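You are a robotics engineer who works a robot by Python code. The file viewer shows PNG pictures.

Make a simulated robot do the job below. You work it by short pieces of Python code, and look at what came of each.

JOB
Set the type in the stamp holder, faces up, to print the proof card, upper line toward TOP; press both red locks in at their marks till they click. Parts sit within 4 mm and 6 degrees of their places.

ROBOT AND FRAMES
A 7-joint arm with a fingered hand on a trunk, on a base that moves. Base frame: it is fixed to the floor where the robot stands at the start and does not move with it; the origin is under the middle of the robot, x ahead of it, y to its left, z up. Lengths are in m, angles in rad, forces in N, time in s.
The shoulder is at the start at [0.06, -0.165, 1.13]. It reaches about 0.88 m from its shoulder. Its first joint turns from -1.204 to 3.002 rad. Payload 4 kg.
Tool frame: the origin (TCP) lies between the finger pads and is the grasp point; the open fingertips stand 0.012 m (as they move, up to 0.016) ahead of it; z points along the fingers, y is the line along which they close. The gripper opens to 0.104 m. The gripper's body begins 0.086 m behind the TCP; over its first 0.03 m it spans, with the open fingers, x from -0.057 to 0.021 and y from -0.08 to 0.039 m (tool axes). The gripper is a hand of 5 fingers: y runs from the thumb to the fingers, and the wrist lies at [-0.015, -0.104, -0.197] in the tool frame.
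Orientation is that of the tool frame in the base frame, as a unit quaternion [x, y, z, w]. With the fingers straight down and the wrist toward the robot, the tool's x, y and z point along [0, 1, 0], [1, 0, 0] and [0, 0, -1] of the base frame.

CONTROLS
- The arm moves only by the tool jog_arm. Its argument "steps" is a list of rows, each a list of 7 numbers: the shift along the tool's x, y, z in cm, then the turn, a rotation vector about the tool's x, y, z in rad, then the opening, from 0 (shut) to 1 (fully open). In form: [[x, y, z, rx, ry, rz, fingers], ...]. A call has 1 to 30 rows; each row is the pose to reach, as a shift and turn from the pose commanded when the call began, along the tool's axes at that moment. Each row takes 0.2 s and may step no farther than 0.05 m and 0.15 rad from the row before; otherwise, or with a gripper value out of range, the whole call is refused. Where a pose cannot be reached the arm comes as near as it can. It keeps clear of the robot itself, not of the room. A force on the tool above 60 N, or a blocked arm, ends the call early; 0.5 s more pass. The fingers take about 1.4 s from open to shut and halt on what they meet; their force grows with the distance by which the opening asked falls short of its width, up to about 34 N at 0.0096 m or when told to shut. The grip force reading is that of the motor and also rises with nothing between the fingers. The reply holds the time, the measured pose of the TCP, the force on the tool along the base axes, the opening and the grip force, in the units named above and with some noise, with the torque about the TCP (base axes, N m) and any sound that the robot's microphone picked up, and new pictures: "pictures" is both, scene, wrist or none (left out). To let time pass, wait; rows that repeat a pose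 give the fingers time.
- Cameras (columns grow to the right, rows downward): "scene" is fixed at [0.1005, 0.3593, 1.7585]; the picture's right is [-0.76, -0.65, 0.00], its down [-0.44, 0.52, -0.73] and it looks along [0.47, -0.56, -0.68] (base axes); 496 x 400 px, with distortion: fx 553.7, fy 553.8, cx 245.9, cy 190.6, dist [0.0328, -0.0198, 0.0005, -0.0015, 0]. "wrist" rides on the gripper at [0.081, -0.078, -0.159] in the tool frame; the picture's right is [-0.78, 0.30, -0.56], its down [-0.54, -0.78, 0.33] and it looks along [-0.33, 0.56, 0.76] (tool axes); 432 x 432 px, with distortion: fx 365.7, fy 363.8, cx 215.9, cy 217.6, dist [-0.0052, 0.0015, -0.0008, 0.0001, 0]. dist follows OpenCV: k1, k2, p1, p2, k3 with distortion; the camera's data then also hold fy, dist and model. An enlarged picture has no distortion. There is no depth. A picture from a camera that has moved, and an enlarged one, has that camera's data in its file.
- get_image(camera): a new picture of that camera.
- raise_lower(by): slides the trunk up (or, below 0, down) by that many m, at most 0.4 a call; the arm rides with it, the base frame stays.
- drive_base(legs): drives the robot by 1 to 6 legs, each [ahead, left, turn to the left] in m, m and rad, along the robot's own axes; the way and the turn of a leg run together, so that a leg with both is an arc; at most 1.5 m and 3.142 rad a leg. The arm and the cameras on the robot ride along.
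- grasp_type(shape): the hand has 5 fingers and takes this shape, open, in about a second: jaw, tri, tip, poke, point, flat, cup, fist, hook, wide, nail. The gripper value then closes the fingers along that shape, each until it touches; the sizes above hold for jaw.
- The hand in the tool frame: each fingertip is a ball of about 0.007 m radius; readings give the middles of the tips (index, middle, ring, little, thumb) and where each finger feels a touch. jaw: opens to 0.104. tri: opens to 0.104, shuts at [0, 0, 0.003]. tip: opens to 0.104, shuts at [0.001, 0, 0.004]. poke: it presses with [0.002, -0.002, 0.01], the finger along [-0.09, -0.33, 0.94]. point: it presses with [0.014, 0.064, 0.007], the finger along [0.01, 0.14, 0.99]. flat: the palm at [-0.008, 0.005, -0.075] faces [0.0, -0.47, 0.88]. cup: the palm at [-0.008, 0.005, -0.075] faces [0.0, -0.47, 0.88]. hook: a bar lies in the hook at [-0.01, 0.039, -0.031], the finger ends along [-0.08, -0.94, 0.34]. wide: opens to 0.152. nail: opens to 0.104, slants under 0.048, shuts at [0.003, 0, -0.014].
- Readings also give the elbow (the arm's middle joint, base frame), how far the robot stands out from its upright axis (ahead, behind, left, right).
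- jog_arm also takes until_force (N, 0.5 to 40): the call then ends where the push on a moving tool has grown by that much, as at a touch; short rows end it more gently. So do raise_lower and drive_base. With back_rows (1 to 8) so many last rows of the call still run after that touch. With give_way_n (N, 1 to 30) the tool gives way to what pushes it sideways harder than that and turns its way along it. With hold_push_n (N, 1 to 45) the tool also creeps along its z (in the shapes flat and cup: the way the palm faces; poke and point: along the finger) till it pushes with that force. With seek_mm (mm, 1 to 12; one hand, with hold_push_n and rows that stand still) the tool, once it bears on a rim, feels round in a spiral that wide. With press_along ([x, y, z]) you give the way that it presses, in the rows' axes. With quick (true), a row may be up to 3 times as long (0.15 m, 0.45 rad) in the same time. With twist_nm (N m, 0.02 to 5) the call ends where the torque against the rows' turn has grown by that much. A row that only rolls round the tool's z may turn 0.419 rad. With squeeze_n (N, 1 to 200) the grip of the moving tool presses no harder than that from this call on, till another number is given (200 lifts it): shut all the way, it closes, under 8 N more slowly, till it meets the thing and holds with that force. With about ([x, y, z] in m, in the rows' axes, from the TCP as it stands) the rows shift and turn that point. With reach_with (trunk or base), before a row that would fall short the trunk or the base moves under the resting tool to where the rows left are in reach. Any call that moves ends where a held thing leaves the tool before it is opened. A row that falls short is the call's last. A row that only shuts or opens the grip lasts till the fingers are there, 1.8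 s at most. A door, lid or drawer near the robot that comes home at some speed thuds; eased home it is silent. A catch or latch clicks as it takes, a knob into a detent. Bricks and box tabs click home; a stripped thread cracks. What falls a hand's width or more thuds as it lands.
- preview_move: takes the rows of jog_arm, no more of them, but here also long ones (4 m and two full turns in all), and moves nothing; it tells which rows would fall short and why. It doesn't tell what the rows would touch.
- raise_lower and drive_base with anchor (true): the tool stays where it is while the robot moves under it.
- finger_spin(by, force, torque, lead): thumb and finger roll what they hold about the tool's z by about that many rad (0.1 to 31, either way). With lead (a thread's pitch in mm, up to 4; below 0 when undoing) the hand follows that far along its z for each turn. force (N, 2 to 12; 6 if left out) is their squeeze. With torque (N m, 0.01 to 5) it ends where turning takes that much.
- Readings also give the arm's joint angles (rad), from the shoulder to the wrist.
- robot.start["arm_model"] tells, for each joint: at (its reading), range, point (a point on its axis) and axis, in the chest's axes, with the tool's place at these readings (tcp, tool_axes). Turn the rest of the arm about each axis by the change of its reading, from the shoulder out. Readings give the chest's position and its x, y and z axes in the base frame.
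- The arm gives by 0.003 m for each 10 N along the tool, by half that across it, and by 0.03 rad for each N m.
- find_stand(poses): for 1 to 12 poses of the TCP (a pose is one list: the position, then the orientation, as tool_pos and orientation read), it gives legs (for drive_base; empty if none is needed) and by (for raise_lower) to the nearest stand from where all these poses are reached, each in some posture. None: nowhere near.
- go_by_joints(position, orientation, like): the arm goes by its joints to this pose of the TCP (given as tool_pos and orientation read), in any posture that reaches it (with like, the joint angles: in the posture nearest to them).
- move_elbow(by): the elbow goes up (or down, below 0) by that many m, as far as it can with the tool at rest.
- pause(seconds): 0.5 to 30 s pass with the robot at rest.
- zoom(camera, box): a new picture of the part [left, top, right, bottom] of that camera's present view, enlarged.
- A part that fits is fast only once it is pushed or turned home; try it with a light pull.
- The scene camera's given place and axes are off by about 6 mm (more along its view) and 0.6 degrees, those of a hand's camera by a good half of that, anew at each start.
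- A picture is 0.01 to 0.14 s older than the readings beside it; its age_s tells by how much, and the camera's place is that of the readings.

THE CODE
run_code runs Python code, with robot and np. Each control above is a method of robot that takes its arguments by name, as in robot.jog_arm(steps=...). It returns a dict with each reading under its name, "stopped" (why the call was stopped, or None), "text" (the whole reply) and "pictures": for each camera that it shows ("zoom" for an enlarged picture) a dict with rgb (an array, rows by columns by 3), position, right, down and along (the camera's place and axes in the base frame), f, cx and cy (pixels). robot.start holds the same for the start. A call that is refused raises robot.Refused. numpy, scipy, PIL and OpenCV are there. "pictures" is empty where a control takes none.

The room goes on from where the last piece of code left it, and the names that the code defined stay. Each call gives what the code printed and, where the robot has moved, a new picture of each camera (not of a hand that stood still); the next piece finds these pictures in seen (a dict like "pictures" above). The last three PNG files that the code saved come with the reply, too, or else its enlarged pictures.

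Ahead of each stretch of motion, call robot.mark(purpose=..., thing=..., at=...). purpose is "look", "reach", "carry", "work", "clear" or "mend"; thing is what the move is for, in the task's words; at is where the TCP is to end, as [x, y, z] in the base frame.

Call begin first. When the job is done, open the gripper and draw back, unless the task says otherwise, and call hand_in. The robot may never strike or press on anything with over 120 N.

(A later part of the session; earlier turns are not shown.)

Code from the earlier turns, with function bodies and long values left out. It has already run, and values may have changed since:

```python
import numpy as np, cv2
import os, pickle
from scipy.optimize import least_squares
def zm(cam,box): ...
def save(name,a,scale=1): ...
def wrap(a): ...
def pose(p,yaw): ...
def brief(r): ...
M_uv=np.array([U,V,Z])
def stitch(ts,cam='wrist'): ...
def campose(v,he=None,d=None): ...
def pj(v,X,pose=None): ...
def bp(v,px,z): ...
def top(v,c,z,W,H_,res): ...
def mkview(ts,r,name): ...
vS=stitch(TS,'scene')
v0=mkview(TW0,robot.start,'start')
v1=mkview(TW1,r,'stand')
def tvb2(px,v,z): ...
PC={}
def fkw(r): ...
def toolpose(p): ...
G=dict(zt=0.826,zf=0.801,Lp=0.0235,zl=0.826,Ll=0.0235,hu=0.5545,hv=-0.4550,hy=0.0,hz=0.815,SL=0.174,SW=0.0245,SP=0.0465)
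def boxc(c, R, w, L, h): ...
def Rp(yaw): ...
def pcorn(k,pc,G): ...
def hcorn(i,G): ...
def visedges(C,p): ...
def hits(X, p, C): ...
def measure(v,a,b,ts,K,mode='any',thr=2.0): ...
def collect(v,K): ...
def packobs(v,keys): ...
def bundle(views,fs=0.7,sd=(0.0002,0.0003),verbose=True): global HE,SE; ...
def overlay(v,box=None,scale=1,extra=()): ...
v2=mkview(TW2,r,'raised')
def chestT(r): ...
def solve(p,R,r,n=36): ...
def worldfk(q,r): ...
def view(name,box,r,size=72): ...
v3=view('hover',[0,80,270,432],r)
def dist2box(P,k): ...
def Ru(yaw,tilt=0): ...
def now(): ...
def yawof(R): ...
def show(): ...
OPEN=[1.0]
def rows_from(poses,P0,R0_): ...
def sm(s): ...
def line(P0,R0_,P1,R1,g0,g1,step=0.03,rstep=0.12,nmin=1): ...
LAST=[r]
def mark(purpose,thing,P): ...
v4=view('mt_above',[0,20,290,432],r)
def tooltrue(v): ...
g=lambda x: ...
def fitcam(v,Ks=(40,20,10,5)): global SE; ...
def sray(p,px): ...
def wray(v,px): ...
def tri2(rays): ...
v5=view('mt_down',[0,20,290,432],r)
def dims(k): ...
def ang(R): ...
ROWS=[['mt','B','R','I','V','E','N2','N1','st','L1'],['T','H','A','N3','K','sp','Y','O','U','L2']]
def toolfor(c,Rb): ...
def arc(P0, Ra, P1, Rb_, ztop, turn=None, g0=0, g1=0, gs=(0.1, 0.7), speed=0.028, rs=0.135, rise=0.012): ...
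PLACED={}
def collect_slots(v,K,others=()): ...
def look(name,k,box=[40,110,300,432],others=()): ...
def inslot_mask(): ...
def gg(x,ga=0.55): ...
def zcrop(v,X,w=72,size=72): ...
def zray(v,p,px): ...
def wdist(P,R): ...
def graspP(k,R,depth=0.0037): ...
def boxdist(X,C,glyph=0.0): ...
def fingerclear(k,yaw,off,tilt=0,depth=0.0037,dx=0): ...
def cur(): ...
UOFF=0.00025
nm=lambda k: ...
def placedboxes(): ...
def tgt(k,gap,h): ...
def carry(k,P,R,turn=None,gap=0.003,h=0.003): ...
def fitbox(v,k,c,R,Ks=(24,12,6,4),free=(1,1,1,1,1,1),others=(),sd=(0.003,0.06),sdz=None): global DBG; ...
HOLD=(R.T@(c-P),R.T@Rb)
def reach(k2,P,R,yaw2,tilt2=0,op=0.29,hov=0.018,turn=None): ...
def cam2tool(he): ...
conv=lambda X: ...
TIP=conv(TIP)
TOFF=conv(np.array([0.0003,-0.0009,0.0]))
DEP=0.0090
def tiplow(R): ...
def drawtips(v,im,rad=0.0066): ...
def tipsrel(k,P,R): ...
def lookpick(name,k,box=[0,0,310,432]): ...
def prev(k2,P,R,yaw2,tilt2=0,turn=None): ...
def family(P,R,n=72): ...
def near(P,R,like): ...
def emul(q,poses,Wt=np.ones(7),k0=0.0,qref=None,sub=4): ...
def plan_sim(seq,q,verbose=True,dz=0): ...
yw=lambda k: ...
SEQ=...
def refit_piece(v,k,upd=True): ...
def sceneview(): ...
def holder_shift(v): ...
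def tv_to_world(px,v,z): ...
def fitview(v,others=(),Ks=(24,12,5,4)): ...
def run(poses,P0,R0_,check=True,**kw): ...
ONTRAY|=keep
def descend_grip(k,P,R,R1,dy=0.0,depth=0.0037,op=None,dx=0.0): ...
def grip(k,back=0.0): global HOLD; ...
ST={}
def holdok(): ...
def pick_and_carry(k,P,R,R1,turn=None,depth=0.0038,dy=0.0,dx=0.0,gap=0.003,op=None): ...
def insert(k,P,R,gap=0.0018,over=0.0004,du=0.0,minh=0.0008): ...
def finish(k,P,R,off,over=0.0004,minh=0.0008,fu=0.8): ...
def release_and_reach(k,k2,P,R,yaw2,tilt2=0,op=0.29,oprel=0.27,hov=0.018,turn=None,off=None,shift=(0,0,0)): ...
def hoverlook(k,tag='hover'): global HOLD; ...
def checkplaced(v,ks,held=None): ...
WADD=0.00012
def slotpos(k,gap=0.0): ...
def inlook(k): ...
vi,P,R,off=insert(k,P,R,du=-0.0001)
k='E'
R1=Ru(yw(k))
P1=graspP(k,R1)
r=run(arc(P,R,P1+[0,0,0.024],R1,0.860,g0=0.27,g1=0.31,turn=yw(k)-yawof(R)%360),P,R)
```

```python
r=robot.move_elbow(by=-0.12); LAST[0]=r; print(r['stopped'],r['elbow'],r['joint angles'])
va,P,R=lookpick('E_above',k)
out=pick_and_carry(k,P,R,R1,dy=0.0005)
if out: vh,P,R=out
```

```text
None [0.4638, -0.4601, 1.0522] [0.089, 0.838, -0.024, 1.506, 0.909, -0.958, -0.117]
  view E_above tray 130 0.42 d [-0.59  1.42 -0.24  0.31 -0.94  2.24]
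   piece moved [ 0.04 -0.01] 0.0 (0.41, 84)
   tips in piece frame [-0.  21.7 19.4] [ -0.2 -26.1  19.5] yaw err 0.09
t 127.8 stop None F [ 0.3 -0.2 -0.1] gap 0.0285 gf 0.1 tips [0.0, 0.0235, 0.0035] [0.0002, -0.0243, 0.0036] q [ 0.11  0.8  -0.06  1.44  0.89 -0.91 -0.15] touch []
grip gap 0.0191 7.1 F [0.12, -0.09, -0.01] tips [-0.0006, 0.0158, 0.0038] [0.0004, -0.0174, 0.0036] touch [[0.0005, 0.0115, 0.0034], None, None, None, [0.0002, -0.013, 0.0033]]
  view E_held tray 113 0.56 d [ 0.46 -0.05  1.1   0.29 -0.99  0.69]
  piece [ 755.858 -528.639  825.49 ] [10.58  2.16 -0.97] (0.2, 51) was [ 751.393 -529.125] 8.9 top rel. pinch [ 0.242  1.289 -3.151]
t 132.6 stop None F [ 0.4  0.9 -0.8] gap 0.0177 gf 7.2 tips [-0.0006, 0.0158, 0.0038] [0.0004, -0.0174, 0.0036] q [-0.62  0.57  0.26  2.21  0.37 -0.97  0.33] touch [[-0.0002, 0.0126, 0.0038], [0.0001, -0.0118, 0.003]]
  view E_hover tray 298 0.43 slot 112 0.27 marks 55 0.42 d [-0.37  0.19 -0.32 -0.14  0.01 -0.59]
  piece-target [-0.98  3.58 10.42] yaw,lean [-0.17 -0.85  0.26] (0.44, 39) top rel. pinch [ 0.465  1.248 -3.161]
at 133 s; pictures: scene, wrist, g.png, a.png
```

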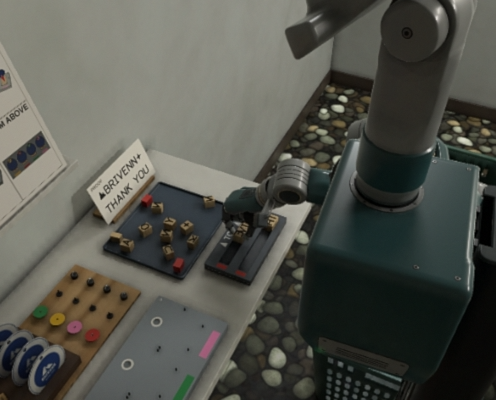

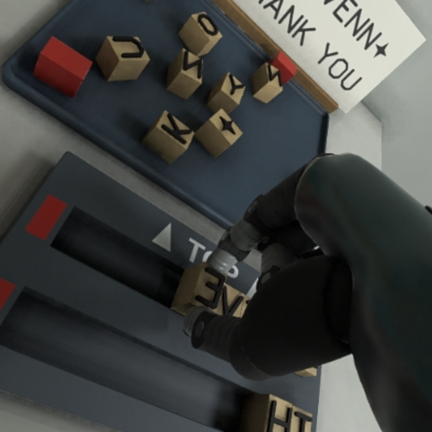

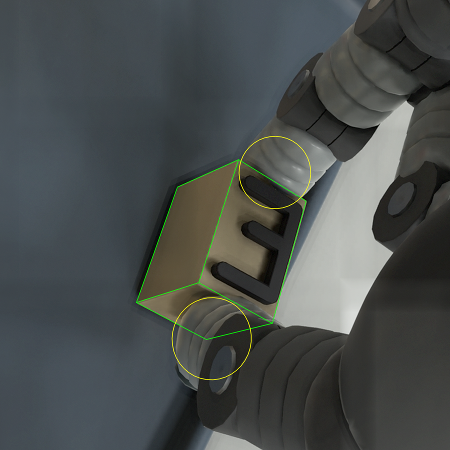

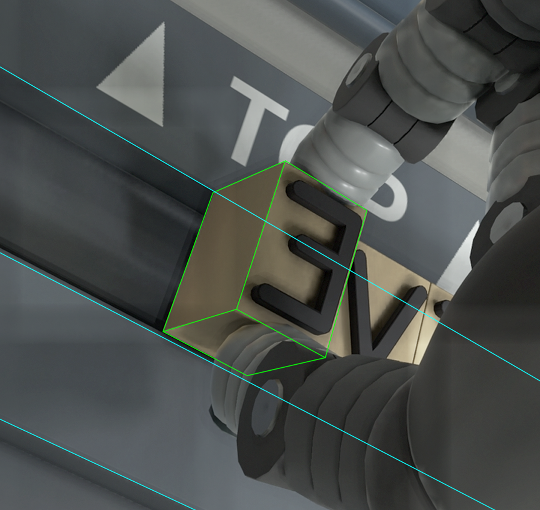

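```python
def seated(off): return abs(off[0])<0.0013 and -0.001<off[1]<0.0016 and -0.001<off[2]<0.0038
def put_and_next(k,k2,P,R,yaw2=None,tilt2=0,op=0.30,oprel=0.265,**kw):
    vi,P,R,off=insert(k,P,R,**kw); os.replace('a.png','i.png'); ST.update(v=vi,P=P,R=R,off=off)
    if LAST[0]['stopped'] and off[2]>0.003 or not seated(off): print('NOT SEATED'); return None
    out=release_and_reach(k,k2,P,R,yw(k2) if yaw2 is None else yaw2,tilt2,op=op,oprel=oprel,off=off if off[1]>0.0008 else None)
    save('b.png',g(zm('scene',[205,200,290,280])['rgb']))
    return out
def reach(k2,P,R,yaw2,tilt2=0,op=0.29,hov=0.018,turn=None):
    R1=Ru(yaw2,tilt2); P1=graspP(k2,R1); mark('reach',nm(k2),P1)
    ps=arc(P,R,P1+[0,0,hov],R1,0.858,g0=OPEN[0],g1=op,turn=turn)
    r=run(ps,P,R)
    if r is None: return None
    v,P,R=lookpick(k2+'_above',k2,[0,0,310,432])
    save('a.png',g(drawtips(v,overlay(v))[1200:2300,600:1700]),0.4)
    return v,P,R,R1
out=put_and_next('E','N2',P,R)
if out: va,P,R,R1=out
else: P,R,off=ST['P'],ST['R'],ST['off']
```

```text
release height 0.8
t 134.1 stop None F [-1.3  0.1  0.3] gap 0.0182 gf 6.5 tips [-0.0006, 0.0158, 0.0038] [0.0004, -0.0174, 0.0036] q [-0.61  0.58  0.24  2.17  0.39 -0.95  0.32] touch [[0.0002, 0.0104, 0.0038], [0.0002, -0.0125, 0.0037]]
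  view E_in tray 281 0.48 slot 111 0.26 marks 48 0.41 d [-0.35 -0.63 -0.15  0.07  0.72 -0.29]
  piece-target [0.65 1.1  1.19] yaw,lean [ 0.58 -0.61 -0.9 ] (0.43, 25) top rel. pinch [ 0.403  0.817 -3.161]
t 134.6 stop None F [-0.8  0.2  0.9] gap 0.0182 gf 7.4 tips [-0.0006, 0.0158, 0.0038] [0.0004, -0.0174, 0.0036] q [-0.61  0.58  0.24  2.17  0.4  -0.95  0.32] touch [[0.0001, 0.011, 0.0046], [-0.0007, -0.0124, 0.0034]]
t 136.1 stop None F [0.4 0.7 0.4] gap 0.025 gf 0.0 tips [0.0009, 0.0207, 0.0033] [-0.0002, -0.0225, 0.0027] q [-0.61  0.58  0.24  2.17  0.4  -0.95  0.32] touch []
t 139.0 stop None F [0.3 1.1 0.1] gap 0.0261 gf 0.1 tips [0.0001, 0.0224, 0.0043] [-0.0002, -0.0225, 0.0042] q [-0.09  1.07 -0.07  1.51  1.55 -0.91 -0.86] touch []
  view N2_above tray 388 0.51 d [-0.37  0.08 -1.52 -1.69  1.35  0.52]
   piece moved [0.04 0.03] -0.4 (0.46, 76)
   tips in piece frame [ 1.4 20.  15.5] [  1.7 -24.9  15.6] yaw err 0.02
at 139 s; pictures: scene, wrist, i.png, a.png, b.png
```

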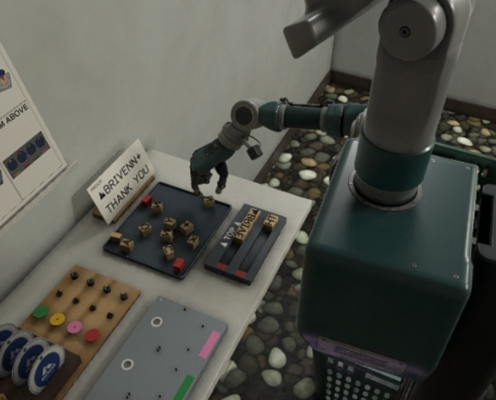

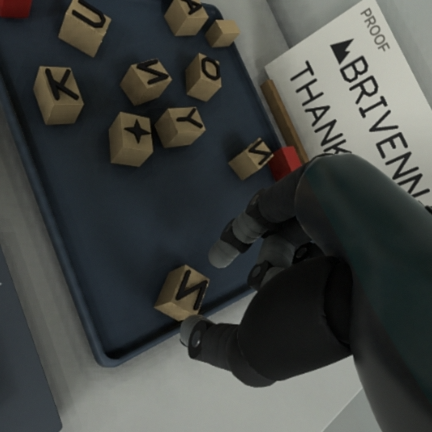

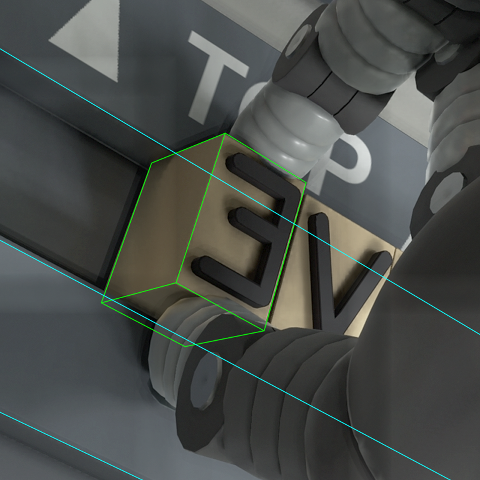

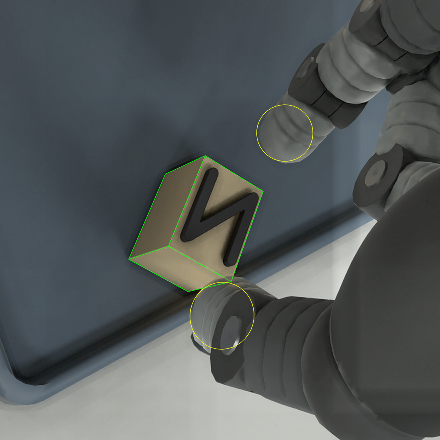

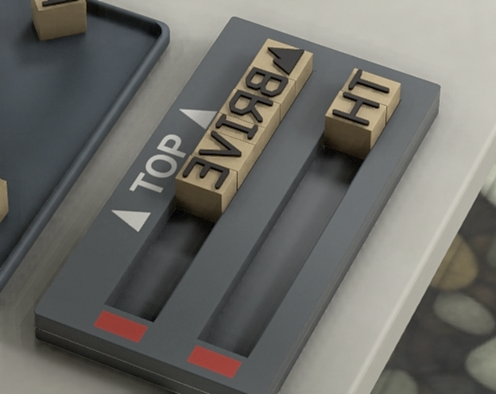

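```python
k='N2'
out=pick_and_carry(k,P,R,R1,dy=-0.0005)
if out: vh,P,R=out; checkplaced(vh,['E'],boxc(P+R@HOLD[0],R@HOLD[1],*dims(k)))
else: P,R=ST['P'],ST['R']
```

```text
t 140.5 stop None F [-0.2  0.1  0.8] gap 0.0261 gf 0.1 tips [0.0001, 0.0224, 0.0043] [-0.0002, -0.0225, 0.0042] q [-0.06  1.02 -0.11  1.47  1.53 -0.9  -0.89] touch []
grip gap 0.0189 6.9 F [0.03, 0.07, 0.06] tips [-0.0001, 0.0162, 0.0032] [0.0007, -0.0179, 0.0021] touch [[-0.0001, 0.0113, 0.0035], None, None, None, [0.0, -0.012, 0.0025]]
  view N2_held tray 297 0.61 d [ 0.42 -0.16  0.48 -0.64  2.15  0.61]
  piece [ 681.474 -525.192  825.482] [41.77  0.09 -0.16] (0.31, 61) was [ 679.492 -526.627] 41.7 top rel. pinch [-0.331  1.581 -5.056]
t 144.1 stop None F [-0.5 -0.7 -0.5] gap 0.0194 gf 6.9 tips [0.0001, 0.0165, 0.0047] [0.0001, -0.017, 0.0039] q [-0.61  0.69  0.17  2.22  0.39 -0.97  0.45] touch [[-0.0006, 0.0118, 0.004], [0.0, -0.0121, 0.002]]
  view N2_hover tray 311 0.45 slot 106 0.24 marks 65 0.27 d [-0.57  0.45  0.83 -1.56 -0.06 -0.14]
  piece-target [-0.55  4.19 11.71] yaw,lean [ 0.48  0.13 -0.97] (0.43, 33) top rel. pinch [-0.352  1.711 -5.056]
    E [0.32 0.  ] 0.23 (0.04, 10)
at 144 s; pictures: scene, wrist, g.png, a.png
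```

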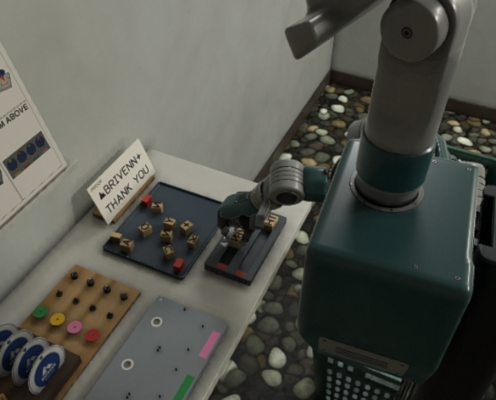

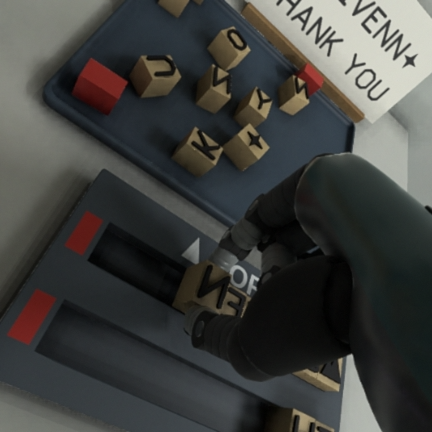

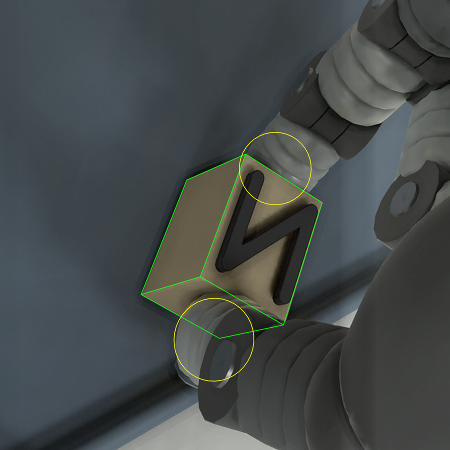

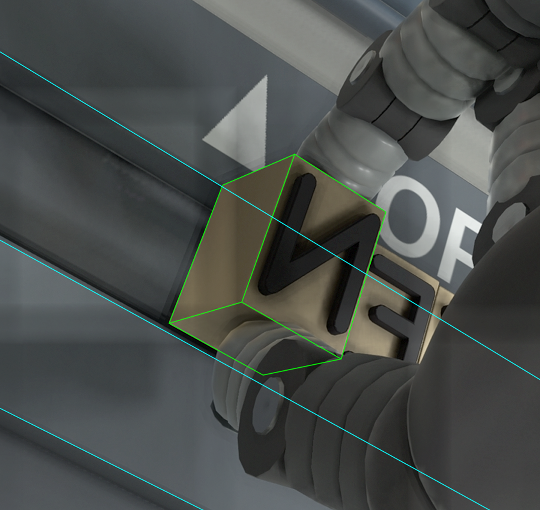

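```python
def insert(k,P,R,gap=0.0018,over=0.0009,du=0.0,minh=0.0008):
    c0=P+R@HOLD[0]; ct,Rg=tgt(k,0,0); Pf,R1=toolfor(ct,Rg); du=du+0.25*(c0[0]-ct[0])
    h=max(minh,G['hz']+0.0006+tiplow(R1)-Pf[2]); hn=c0[2]-ct[2]
    pts=[tgt(k,gap,max(DEP+0.0018,hn-0.0008)),tgt(k,gap,DEP-0.0005),tgt(k,gap,DEP-0.003),tgt(k,gap*0.8,(DEP-0.003+h)/2),tgt(k,gap*0.3,h+0.0003),tgt(k,-over,h)]
    ps=[(toolfor(c+[du,0,0],Rg)[0],R1,0) for c,Rg in pts]; print('  release height',round(h*1000,1))
    r=run(ps,P,R,until_force=3)
    return inlook(k)
out=put_and_next('N2','N1',P,R)
if out: va,P,R,R1=out
else: P,R,off=ST['P'],ST['R'],ST['off']
```

```text
release height 2.4
t 145.7 stop None F [ 0.4 -1.1  0.3] gap 0.0193 gf 6.6 tips [0.0001, 0.0165, 0.0047] [0.0001, -0.017, 0.0039] q [-0.61  0.67  0.15  2.19  0.35 -0.96  0.45] touch [[-0.0003, 0.012, 0.0041], [0.0002, -0.0117, 0.0035]]
  view N2_in tray 282 0.48 slot 102 0.19 marks 66 0.30 d [-0.05 -0.56  0.46  0.47 -1.15 -0.48]
  piece-target [-0.01  0.72  1.96] yaw,lean [-0.14 -0.53 -0.51] (0.54, 19) top rel. pinch [-0.513  2.055 -5.053]
t 147.8 stop None F [-0.   0.7  0.6] gap 0.0267 gf 0.0 tips [-0.0003, 0.0214, 0.0035] [-0.0004, -0.0217, 0.0032] q [-0.6   0.67  0.15  2.19  0.35 -0.96  0.45] touch []
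t 150.1 stop None F [ 1.  -0.5 -0.7] gap 0.0285 gf 0.1 tips [-0.0003, 0.0226, 0.0038] [-0.0011, -0.0231, 0.003] q [ 0.06  0.76 -0.22  1.8   0.66 -1.01  0.14] touch []
  view N1_above tray 181 0.42 d [-0.05  0.4  -0.51 -0.97  1.87 -0.51]
   piece moved [ 0.06 -0.06] 0.01 (0.4, 57)
   tips in piece frame [ 2.9 24.1 12.3] [  3.5 -21.6  13.1] yaw err -0.17
at 150 s; pictures: scene, wrist, i.png, a.png, b.png
```

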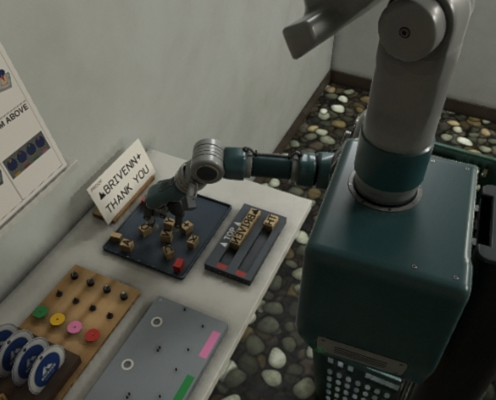

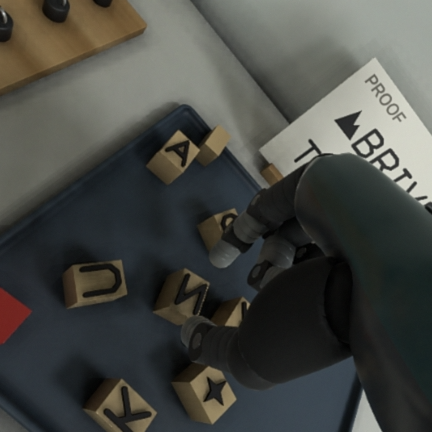

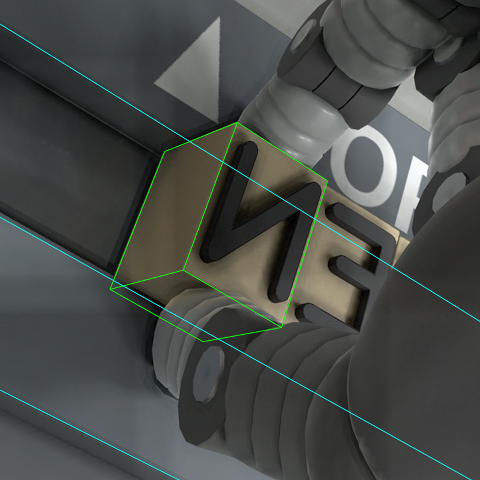

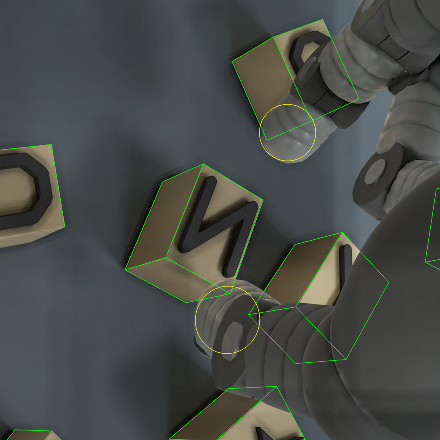

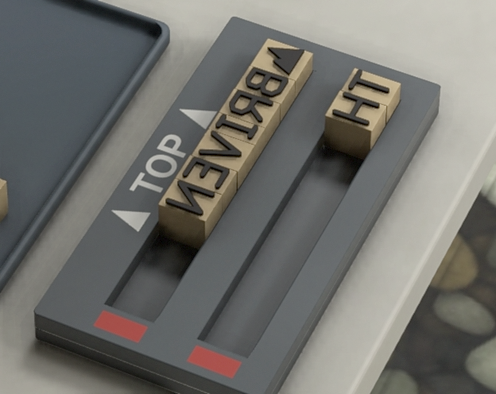

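```python
def scenecheck(ks):
    v=sceneview(); checkplaced(v,ks); return v
vs=scenecheck(['N2','H'])
k='N1'
out=pick_and_carry(k,P,R,R1,dy=-0.0005)
if out: vh,P,R=out
else: P,R=ST['P'],ST['R']
```

```text
N2 [0.22 0.21] -0.31 (0.11, 44)
    H [0.03 0.35] -0.25 (0.21, 40)
t 152.0 stop None F [ 0.5  0.8 -0.3] gap 0.0285 gf 0.1 tips [-0.0003, 0.0226, 0.0038] [-0.0011, -0.0231, 0.003] q [ 0.05  0.74 -0.23  1.78  0.65 -0.98  0.13] touch []
grip gap 0.0195 6.9 F [-0.24, -0.22, 0.1] tips [0.0009, 0.015, 0.0038] [-0.0003, -0.0184, 0.0027] touch [[-0.0003, 0.0107, 0.0046], None, None, None, [0.0008, -0.0127, 0.0028]]
  view N1_held tray 133 0.31 d [ 0.15  1.09  0.68  0.47 -0.82 -0.98]
  piece [ 714.112 -384.342  825.472] [17.66 -0.26 -1.03] (0.34, 46) was [ 713.872 -384.185] 16.9 top rel. pinch [-1.309  0.527 -1.87 ]
HOLD doubtful [-1.309  0.527 -1.87 ] [[-0.0003, 0.0107, 0.0046], None, None, None, [0.0008, -0.0127, 0.0028]]
at 153 s; pictures: scene, wrist, g.png
```

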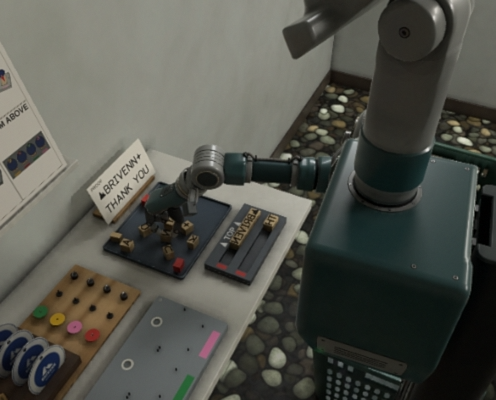

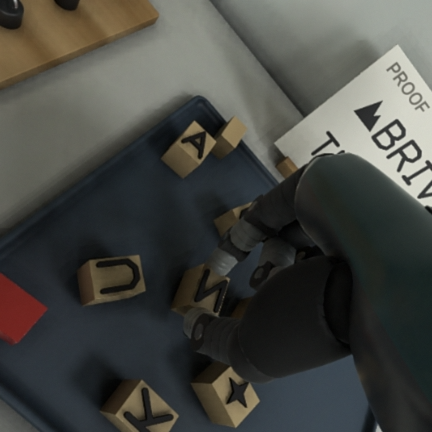

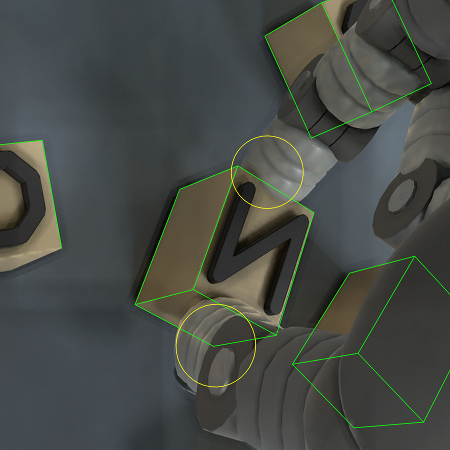

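```python
def grip(k,shift=(0,0,0)):
    global HOLD
    row=[float(a*100) for a in shift]+[0,0,0]
    r=robot.jog_arm(steps=([row+[OPEN[0]]] if any(shift) else [])+[row+[0.0]],squeeze_n=7); OPEN[0]=0; LAST[0]=r
    print('grip gap',r['finger_gap'],r['gripper_force'],'F',r.get('mean force'),'tips',r['fingertips'][0],r['fingertips'][4],'touch',r.get('touch'))
    ONTRAY.discard(k); v=view(k+'_held',[0,0,310,432],r); fitview(v,placedboxes()); P,R=tooltrue(v); ot=[pcorn(j,PC[j],G) for j in ONTRAY]
    c,Rb,q=fitbox(v,k,np.array([*PC[k][:2],G['zl'] if k[0]=='L' else G['zt']]),Rp(PC[k][2]),Ks=(40,24,12,6),free=(1,1,0,0,0,1),others=ot)
    c,Rb,q=fitbox(v,k,c,Rb,Ks=(8,6),sd=(0.002,0.02),sdz=0.0001,others=ot)
    HOLD=(R.T@(c-P),R.T@Rb); print('  piece',c*1000,ang(Rb),q,'was',PC[k][:2]*1000,round(np.degrees(PC[k][2]),1),'top rel. pinch',(HOLD[0]-TIP)*1000)
    save('g.png',g(drawtips(v,overlay(v,None,1,[boxc(c,Rb,*dims(k))]))[1250:2150,750:1650]),0.5)
    ST.update(v=v,P=P,R=R); return v,P,R
def pick(k,P,R,R1,depth=0.004,dy=0.0,dx=0.0,op=None):
    r=descend_grip(k,P,R,R1,depth=depth,dy=dy,dx=dx,op=op)
    if not r or r['stopped']: ST.update(zip('PR',now())); return None
    v=view(k+'_down',[0,0,310,432],r); fitview(v,placedboxes()); P,R=tooltrue(v)
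    e=graspP(k,R,depth)[2]-P[2]; print('   height error',round(e*1000,2))
    v,P,R=grip(k,tuple(R.T@np.array([0,0,e])) if e<-0.0012 else (0,0,0))
    return (v,P,R) if holdok() else None
def pick_and_carry(k,P,R,R1,turn=None,gap=0.003,**kw):
    out=pick(k,P,R,R1,**kw)
    if not out: return None
    return carry(k,out[1],out[2],turn=turn,gap=gap)
out=carry(k,P,R)
if out: vh,P,R=out
```

```text
t 155.7 stop None F [-0.8  0.1  1.1] gap 0.0196 gf 7.1 tips [0.0009, 0.0162, 0.004] [0.001, -0.0175, 0.0039] q [-0.58  0.69  0.11  2.25  0.33 -1.03  0.51] touch [[0.0008, 0.0116, 0.0042], [0.001, -0.0126, 0.003]]
  view N1_hover tray 271 0.33 slot 96 0.22 marks 48 0.16 d [-0.77  0.8   0.18 -0.46 -0.15  0.31]
  piece-target [-1.3   1.61 12.55] yaw,lean [-0.25  0.41 -0.68] (0.25, 39) top rel. pinch [-0.637  0.893 -1.883]
at 156 s; pictures: scene, wrist, a.png
```

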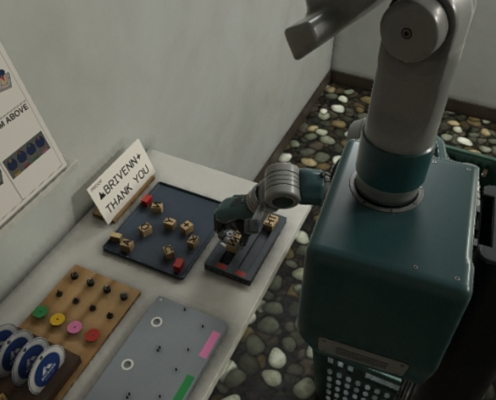

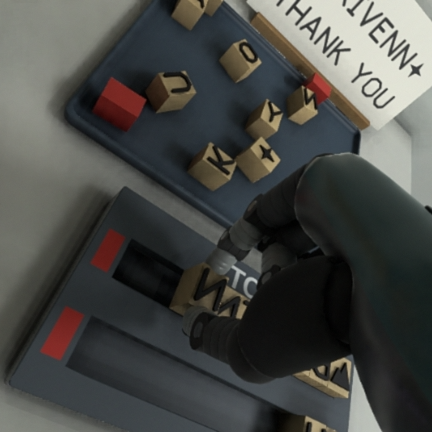

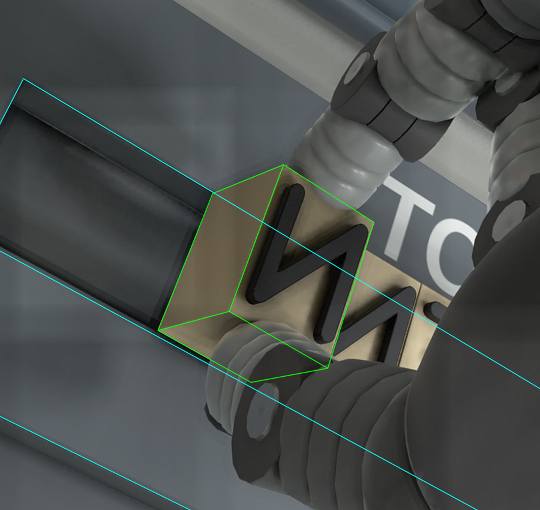

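```python
out=put_and_next('N1','st',P,R)
if out: va,P,R,R1=out
else: P,R,off=ST['P'],ST['R'],ST['off']
```

```text
release height 0.8
t 158.0 stop None F [-0.5  1.6  0.3] gap 0.02 gf 7.1 tips [0.0009, 0.0162, 0.004] [0.001, -0.0175, 0.0039] q [-0.56  0.67  0.09  2.22  0.28 -1.01  0.5 ] touch [[0.0012, 0.0104, 0.0036], [0.0008, -0.0136, 0.003]]
  view N1_in tray 236 0.37 slot 93 0.20 marks 48 0.16 d [-0.46 -0.06  0.44 -1.6   0.21 -0.39]
  piece-target [0.69 0.02 0.36] yaw,lean [-0.18 -0.13  0.55] (0.19, 25) top rel. pinch [-0.757  0.663 -1.875]
t 159.3 stop None F [-0.3 -0.1 -0.1] gap 0.0268 gf 0.0 tips [0.0003, 0.0212, 0.0035] [0.0003, -0.0218, 0.0028] q [-0.57  0.67  0.09  2.22  0.28 -1.01  0.5 ] touch []
t 162.4 stop None F [-0.3 -0.6  0.7] gap 0.0298 gf 0.1 tips [0.0002, 0.0233, 0.0045] [-0.0015, -0.024, 0.0033] q [ 0.26  0.98 -0.4   1.48  1.6  -1.16 -1.2 ] touch []
  view st_above tray 196 0.34 marks 2 0.14 d [ 0.92 -1.07  0.49 -2.36  0.6  -1.18]
   piece moved [0.01 0.  ] -0.31 (0.36, 100)
   tips in piece frame [ 1.3 24.7 14.2] [  2.8 -22.6  15.3] yaw err -0.21
at 162 s; pictures: scene, wrist, i.png, a.png, b.png
```

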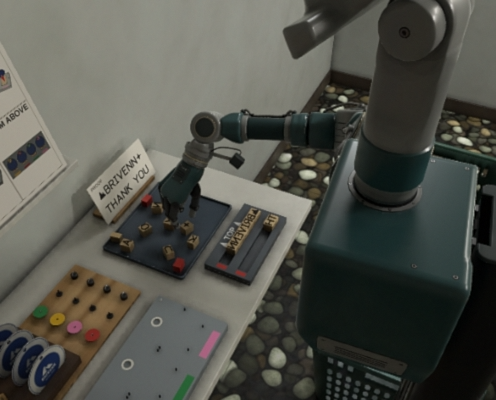

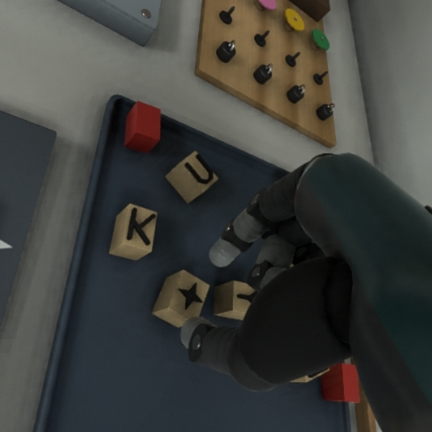

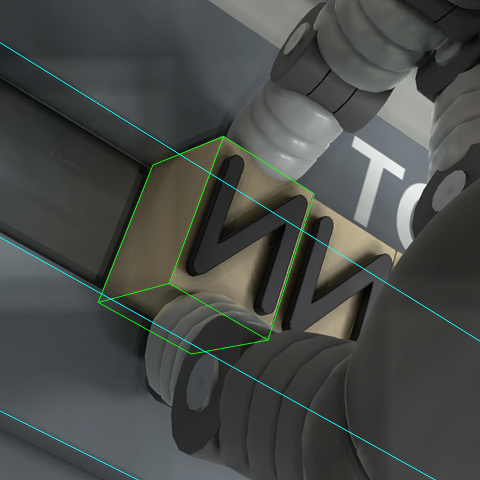

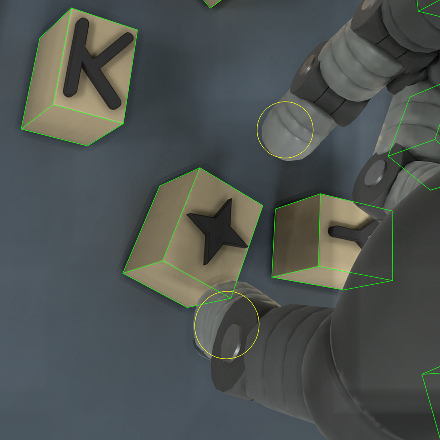

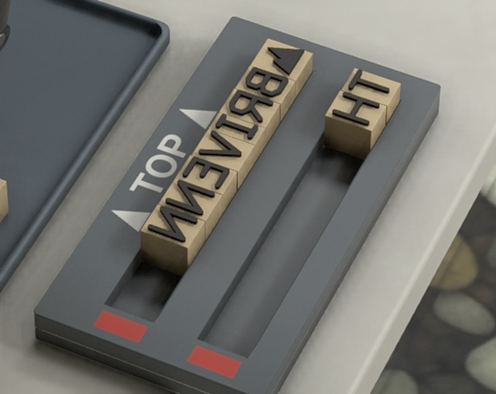

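```python
def face(v,c,Rb,dz=0.0015,n=300,res=0.0001):
    a,b=np.meshgrid(np.arange(n)-n/2,np.arange(n)-n/2)
    X=c+Rb[:,2]*dz+a[...,None]*res*Rb[:,0]-b[...,None]*res*Rb[:,1]
    q=pj(v,X.reshape(-1,3)).reshape(n,n,2).astype(np.float32); return cv2.remap(v['img'],q[...,0],q[...,1],cv2.INTER_CUBIC)
ims=[face(v,np.array([*PC[j][:2],G['zt']]),Rp(PC[j][2])) for v,j in ((va,'st'),(va,'K'),(v4,'O'),(va,'U'))]
save('f.png',g(np.hstack(ims)))
k='st'
out=pick_and_carry(k,P,R,R1,dy=0.0,dx=-0.0003)
if out: vh,P,R=out
else: P,R=ST['P'],ST['R']
```

```text
t 164.6 stop None F [ 0.2 -0.9  0.7] gap 0.0298 gf 0.1 tips [0.0002, 0.0233, 0.0045] [-0.0015, -0.024, 0.0033] q [ 0.26  0.95 -0.41  1.44  1.59 -1.14 -1.24] touch []
  view st_down tray 183 0.35 marks 10 0.16 d [ 0.05 -0.5   0.27 -1.34  1.44 -0.53]
   height error -0.3
grip gap 0.0203 7.1 F [0.02, -0.07, 0.09] tips [0.0003, 0.0163, 0.0041] [0.0002, -0.018, 0.0029] touch [[-0.0006, 0.0105, 0.0037], None, None, None, [0.0005, -0.0127, 0.0033]]
  view st_held tray 131 0.34 marks 10 0.10 d [ 0.04 -0.7   0.14 -1.56  0.8  -0.79]
  piece [ 685.136 -426.833  825.548] [72.69 -0.07  0.06] (0.42, 80) was [ 685.015 -426.544] 73.1 top rel. pinch [ 0.776  0.79  -3.893]
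t 169.7 stop None F [0.4 1.2 0.5] gap 0.0192 gf 7.2 tips [0.0003, 0.0163, 0.0041] [0.0002, -0.018, 0.0029] q [-0.56  0.76  0.01  2.25  0.27 -1.    0.62] touch [[-0.0002, 0.0112, 0.0046], [0.0002, -0.0132, 0.0031]]
  view st_hover tray 206 0.34 slot 80 0.23 marks 58 0.21 d [-1.65  0.69  0.03 -0.67 -0.85  0.88]
  piece-target [-1.91  3.88  9.85] yaw,lean [ 0.63 -0.28 -1.11] (0.5, 38) top rel. pinch [ 0.82   0.524 -3.9  ]
at 170 s; pictures: scene, wrist, f.png, g.png, a.png
```

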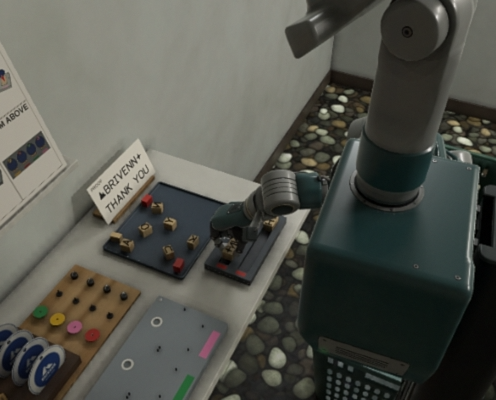

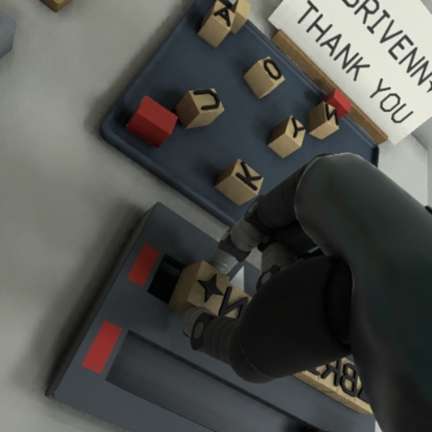

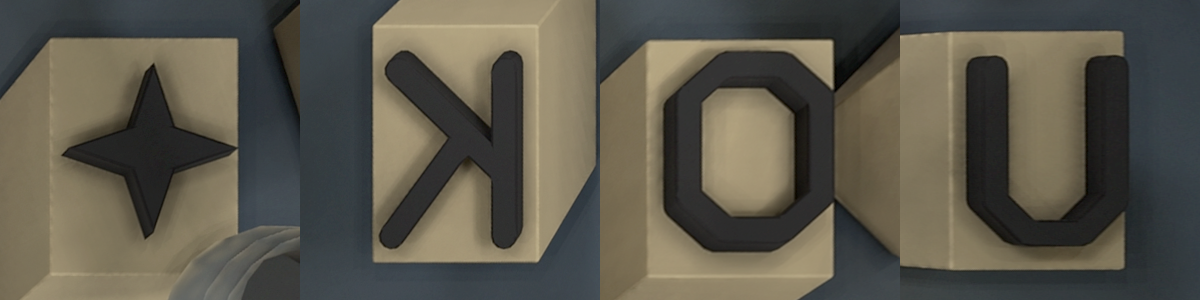

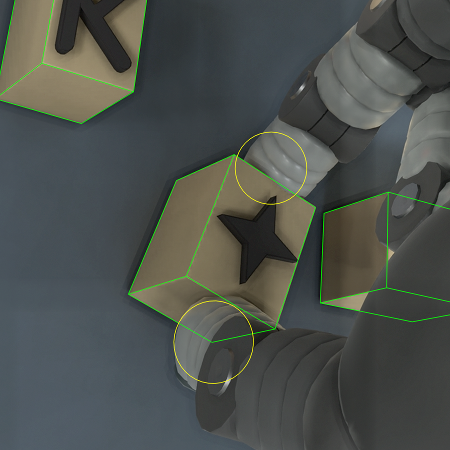

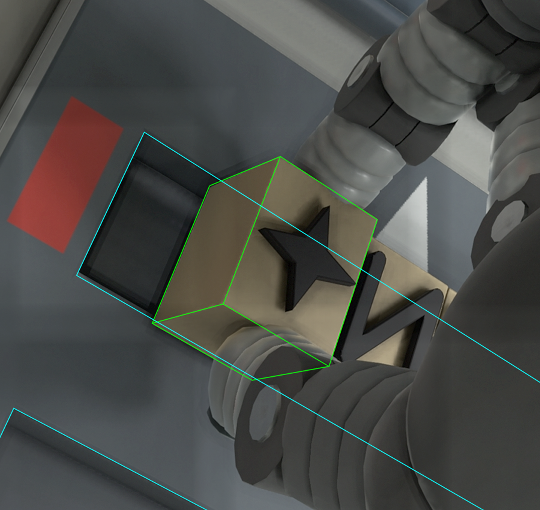

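```python
def carry(k,P,R,turn=None,gap=0.003,h=0.004):
    ct,Rg=tgt(k,gap,DEP+h); P1,R1=toolfor(ct,Rg); mark('carry',nm(k),P1-[0,0,0.012])
    ps=arc(P,R,P1,R1,max(P[2]+0.035,P1[2]+0.018),turn=turn)
    r=run(ps,P,R)
    if r is None: return None
    return hoverlook(k)
out=put_and_next('st','A',P,R,op=0.285,over=0.0012,du=-0.0002)
if out: va,P,R,R1=out; vs=scenecheck(['st','H'])
else: P,R,off=ST['P'],ST['R'],ST['off']
```

```text
release height 1.3
t 171.4 stop None F [-0.4  1.5  1. ] gap 0.0193 gf 7.5 tips [0.0003, 0.0163, 0.0041] [0.0002, -0.018, 0.0029] q [-0.55  0.75 -0.    2.23  0.24 -1.    0.63] touch [[0.0002, 0.0117, 0.004], [0.0005, -0.0132, 0.0028]]
  view st_in tray 201 0.33 slot 77 0.19 marks 59 0.22 d [0.17 1.68 0.67 0.04 0.65 0.07]
  piece-target [-0.1  -0.88  2.96] yaw,lean [-0.08 -0.29 -0.65] (0.38, 25) top rel. pinch [ 0.9    0.499 -3.895]
t 172.7 stop None F [ 0.3  0.6 -0.5] gap 0.0264 gf 0.0 tips [0.0002, 0.0202, 0.0038] [0.0, -0.0216, 0.0037] q [-0.55  0.75 -0.    2.23  0.24 -1.    0.63] touch []
t 176.3 stop None F [ 0.3 -0.9 -0.4] gap 0.0275 gf 0.1 tips [0.0002, 0.0226, 0.0046] [0.0, -0.0216, 0.0037] q [ 0.3   0.56 -0.37  1.65  0.41 -1.12  0.35] touch []
  view A_above tray 54 0.34 d [ 1.27  0.95  1.4  -1.    0.07  0.17]
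   piece moved [0.03 0.01] 0.26 (0.35, 79)
   tips in piece frame [ 0.1 22.1 10.6] [  0.2 -22.1  11.5] yaw err -0.07
    st [-0.08 -0.17] -0.65 (0.08, 51)
    H [0.04 0.37] -0.24 (0.19, 42)
at 176 s; pictures: scene, wrist, i.png, a.png, b.png
```

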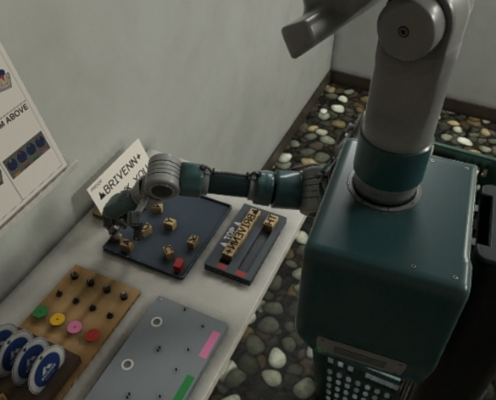

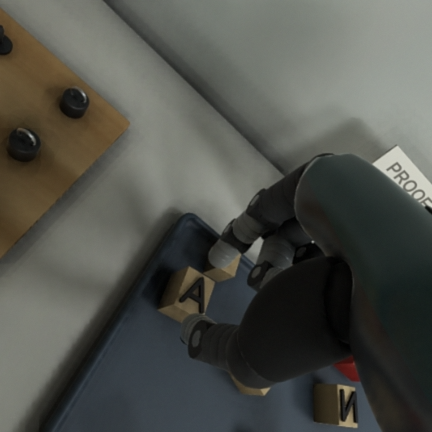

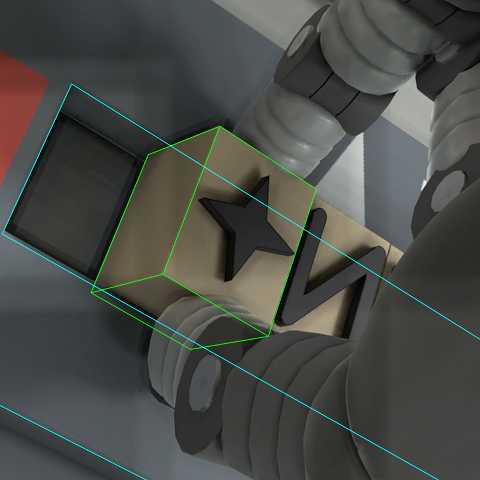

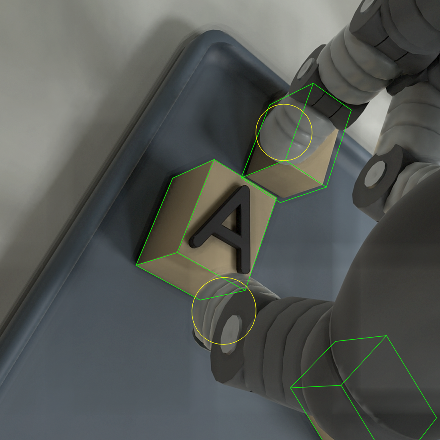

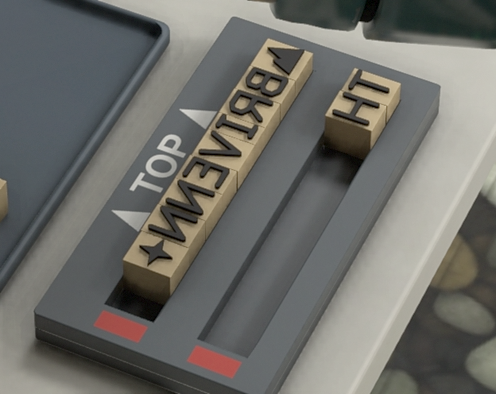

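```python
def fit_sp(views):
    x=np.r_[PC['sp'],G['zt'],G['Lp']]
    mk=lambda x:boxc(np.array([x[0],x[1],x[4]]),Rp(x[2]),x[3],x[5],x[4]-G['zf'])
    for K in (14,8,5):
        o=[]; C=mk(x)
        for v in views:
            p,_=campose(v)
            for (i,j),inner in visedges(C,p):
                ts=np.linspace(0.15,0.85,8); X=C[i]+ts[:,None]*(C[j]-C[i]); ok=np.ones(8,bool)
                for j2 in v['tray']-{'sp'}: ok&=~hits(X,p,pcorn(j2,PC[j2],G))
                for t,m,n in measure(v,C[i],C[j],ts[ok],K,'both' if inner else 'one',1.0): o.append((v,i,j,t,m,n))
        poses={id(v):campose(v) for v in views}
        def f(x):
            C=mk(x); return np.array([(pj(v,C[i]+t*(C[j]-C[i]),poses[id(v)])[0]-m)@n for v,i,j,t,m,n in o])
        s=least_squares(f,x,loss='cauchy',f_scale=max(0.7,K/6),x_scale=0.001); x=s.x
    print(x*1000,np.median(np.abs(s.fun)),len(o)); return x
xs=fit_sp([v0,v1,v2,v3,v4,v5,vS]); print(PC['sp']*1000,G['zt'])
save('a.png',g(overlay(v4,(700,100,1300,700),1,[boxc(np.array([xs[0],xs[1],xs[4]]),Rp(xs[2]),xs[3],xs[5],xs[4]-G['zf'])])))
```

```text
[ 815.47  -332.066  149.911   12.788  822.554   23.926] 0.2252339800630857 359
[ 814.247 -331.807  118.133   13.468] 0.8254806521275317
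at 176 s; pictures: a.png
```

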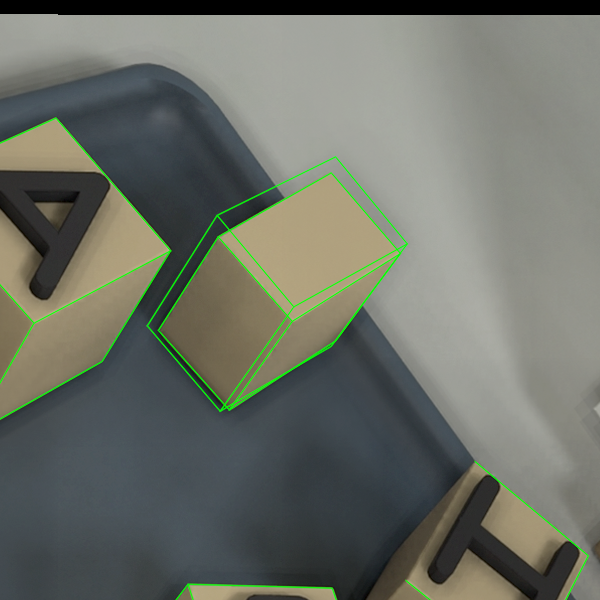

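```python
PC['sp']=xs[:4].copy(); SPD=G['zt']-xs[4]
def ztop(k,G_=None):
    G_=G_ or G
    return G_['zl'] if k[0]=='L' else G_['zt']-(SPD if k=='sp' else 0)
def pcorn(k,pc,G):
    zt=ztop(k,G); return boxc(np.array([pc[0],pc[1],zt]),Rp(pc[2]),pc[3],G['Ll'] if k[0]=='L' else G['Lp'],zt-G['zf'])
def dims(k): return (PC[k][3],G['Ll'] if k[0]=='L' else G['Lp'],ztop(k)-G['zf'])
def graspP(k,R,depth=0.0037): return np.array([*PC[k][:2],ztop(k)-depth])-R@TIP
def tipsrel(k,P,R):
    Rk=Rp(PC[k][2]); c=np.array([*PC[k][:2],ztop(k)])
    o=[(Rk.T@(P+R@(np.array(LAST[0]['fingertips'][i])+TOFF)-c)*1000).round(1) for i in (0,4)]
    print('   tips in piece frame',o[0],o[1],'yaw err',round(np.degrees(wrap(2*(np.radians(yawof(R))-PC[k][2]))/2),2))
def lookpick(name,k,box=[0,0,310,432]):
    v=view(name,box,LAST[0]); fitview(v,placedboxes()); P,R=tooltrue(v)
    c0=np.array([*PC[k][:2],ztop(k)])
    c,Rb,q=fitbox(v,k,c0,Rp(PC[k][2]),Ks=(20,10,6),free=(1,1,0,0,0,1),others=[pcorn(j,PC[j],G) for j in ONTRAY if j!=k])
    dyaw=wrap(np.radians(ang(Rb)[0])-PC[k][2]); print('   piece moved',((c-c0)*1000)[:2].round(2),round(np.degrees(dyaw),2),q)
    if q[0]<1 and q[1]>25 and (np.linalg.norm(c-c0)>0.0005 or abs(dyaw)>0.015): PC[k][:2]=c[:2]; PC[k][2]+=dyaw; print('   (updated)')
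    tipsrel(k,P,R); return v,P,R
def grip(k,shift=(0,0,0)):
    global HOLD
    row=[float(a*100) for a in shift]+[0,0,0]
    r=robot.jog_arm(steps=([row+[OPEN[0]]] if any(shift) else [])+[row+[0.0]],squeeze_n=7); OPEN[0]=0; LAST[0]=r
    print('grip gap',r['finger_gap'],r['gripper_force'],'F',r.get('mean force'),'tips',r['fingertips'][0],r['fingertips'][4],'touch',r.get('touch'))
    ONTRAY.discard(k); v=view(k+'_held',[0,0,310,432],r); fitview(v,placedboxes()); P,R=tooltrue(v); ot=[pcorn(j,PC[j],G) for j in ONTRAY]
    c,Rb,q=fitbox(v,k,np.array([*PC[k][:2],ztop(k)]),Rp(PC[k][2]),Ks=(40,24,12,6),free=(1,1,0,0,0,1),others=ot)
    c,Rb,q=fitbox(v,k,c,Rb,Ks=(8,6),sd=(0.002,0.02),sdz=0.0001,others=ot)
    HOLD=(R.T@(c-P),R.T@Rb); print('  piece',c*1000,ang(Rb),q,'was',PC[k][:2]*1000,round(np.degrees(PC[k][2]),1),'top rel. pinch',(HOLD[0]-TIP)*1000)
    save('g.png',g(drawtips(v,overlay(v,None,1,[boxc(c,Rb,*dims(k))]))[1250:2150,750:1650]),0.5)
    ST.update(v=v,P=P,R=R); return v,P,R
def release_and_reach(k,k2,P,R,yaw2,tilt2=0,op=0.29,oprel=0.27,hov=0.0205,turn=None,off=None,shift=(0,0,0)):
    Ps=P.copy(); ps=[]
    if off is not None and off[1]>0.0004: Ps=P+[0,-off[1]-0.0003,0]; run([(Ps,R,0)],P,R,check=False); P=Ps
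    PLACED[k]=(slotpos(k)[0]+[UOFF,0,0],slotpos(k)[1])
    mark('clear',nm(k),P+[0,0,0.02]); Ps=P+np.array(shift)
    r=run([(Ps,R,oprel)],P,R,check=False)
    return reach(k2,Ps,R,yaw2,tilt2,op,hov,turn)
k='A'; fitview(va,placedboxes()); P,R=tooltrue(va); tipsrel(k,P,R); print(fingerclear('A',yw('A'),(0.010,0.010),dx=0.001))
out=pick_and_carry(k,P,R,R1,dy=-0.0005,dx=0.001)
if out: vh,P,R=out
else: P,R=ST['P'],ST['R']
```

```text
view A_above tray 67 0.27 d [ 1.38  0.84  1.15 -1.65  0.81 -0.52]
   tips in piece frame [ 0.2 22.2 10.4] [  0.3 -22.   11.3] yaw err -0.11
[(2.7, 'sp'), (34.1, 'O')]
t 177.6 stop None F [ 0.5 -0.4 -0.8] gap 0.0275 gf 0.0 tips [0.0002, 0.0226, 0.0046] [0.0, -0.0216, 0.0037] q [ 0.3   0.54 -0.38  1.62  0.39 -1.08  0.35] touch []
  view A_down tray 70 0.28 d [ 0.56 -0.55  0.08 -0.55  0.1  -1.05]
   height error -1.44
grip gap 0.0179 7.4 F None tips [0.001, 0.0159, 0.0034] [0.0002, -0.0178, 0.0027] touch [[0.0015, 0.0108, 0.0035], None, None, None, [0.0003, -0.0129, 0.0031]]
  view A_held tray 38 0.27 d [-0.26  0.31 -0.67 -0.12  1.06  0.26]
  piece [ 780.448 -321.184  825.518] [ 8.63  0.33 -0.2 ] (0.53, 57) was [ 778.65  -321.215] 7.7 top rel. pinch [-1.04   0.775 -4.152]
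t 183.0 stop None F [-0.8 -0.9 -0.1] gap 0.0188 gf 7.3 tips [0.001, 0.0159, 0.0034] [0.0009, -0.0184, 0.0027] q [-0.94  0.79  0.41  2.19  0.55 -0.74  0.42] touch [[0.0006, 0.012, 0.0038], [0.0011, -0.0124, 0.0031]]
  view A_hover tray 99 0.34 slot 102 0.20 marks 29 0.21 d [-0.01 -0.23  0.61 -1.22 -0.08  1.44]
  piece-target [ 0.77  1.35 13.97] yaw,lean [-0.31  0.3  -1.02] (0.53, 60) top rel. pinch [-0.56   1.177 -4.169]
at 183 s; pictures: scene, wrist, g.png, a.png
```

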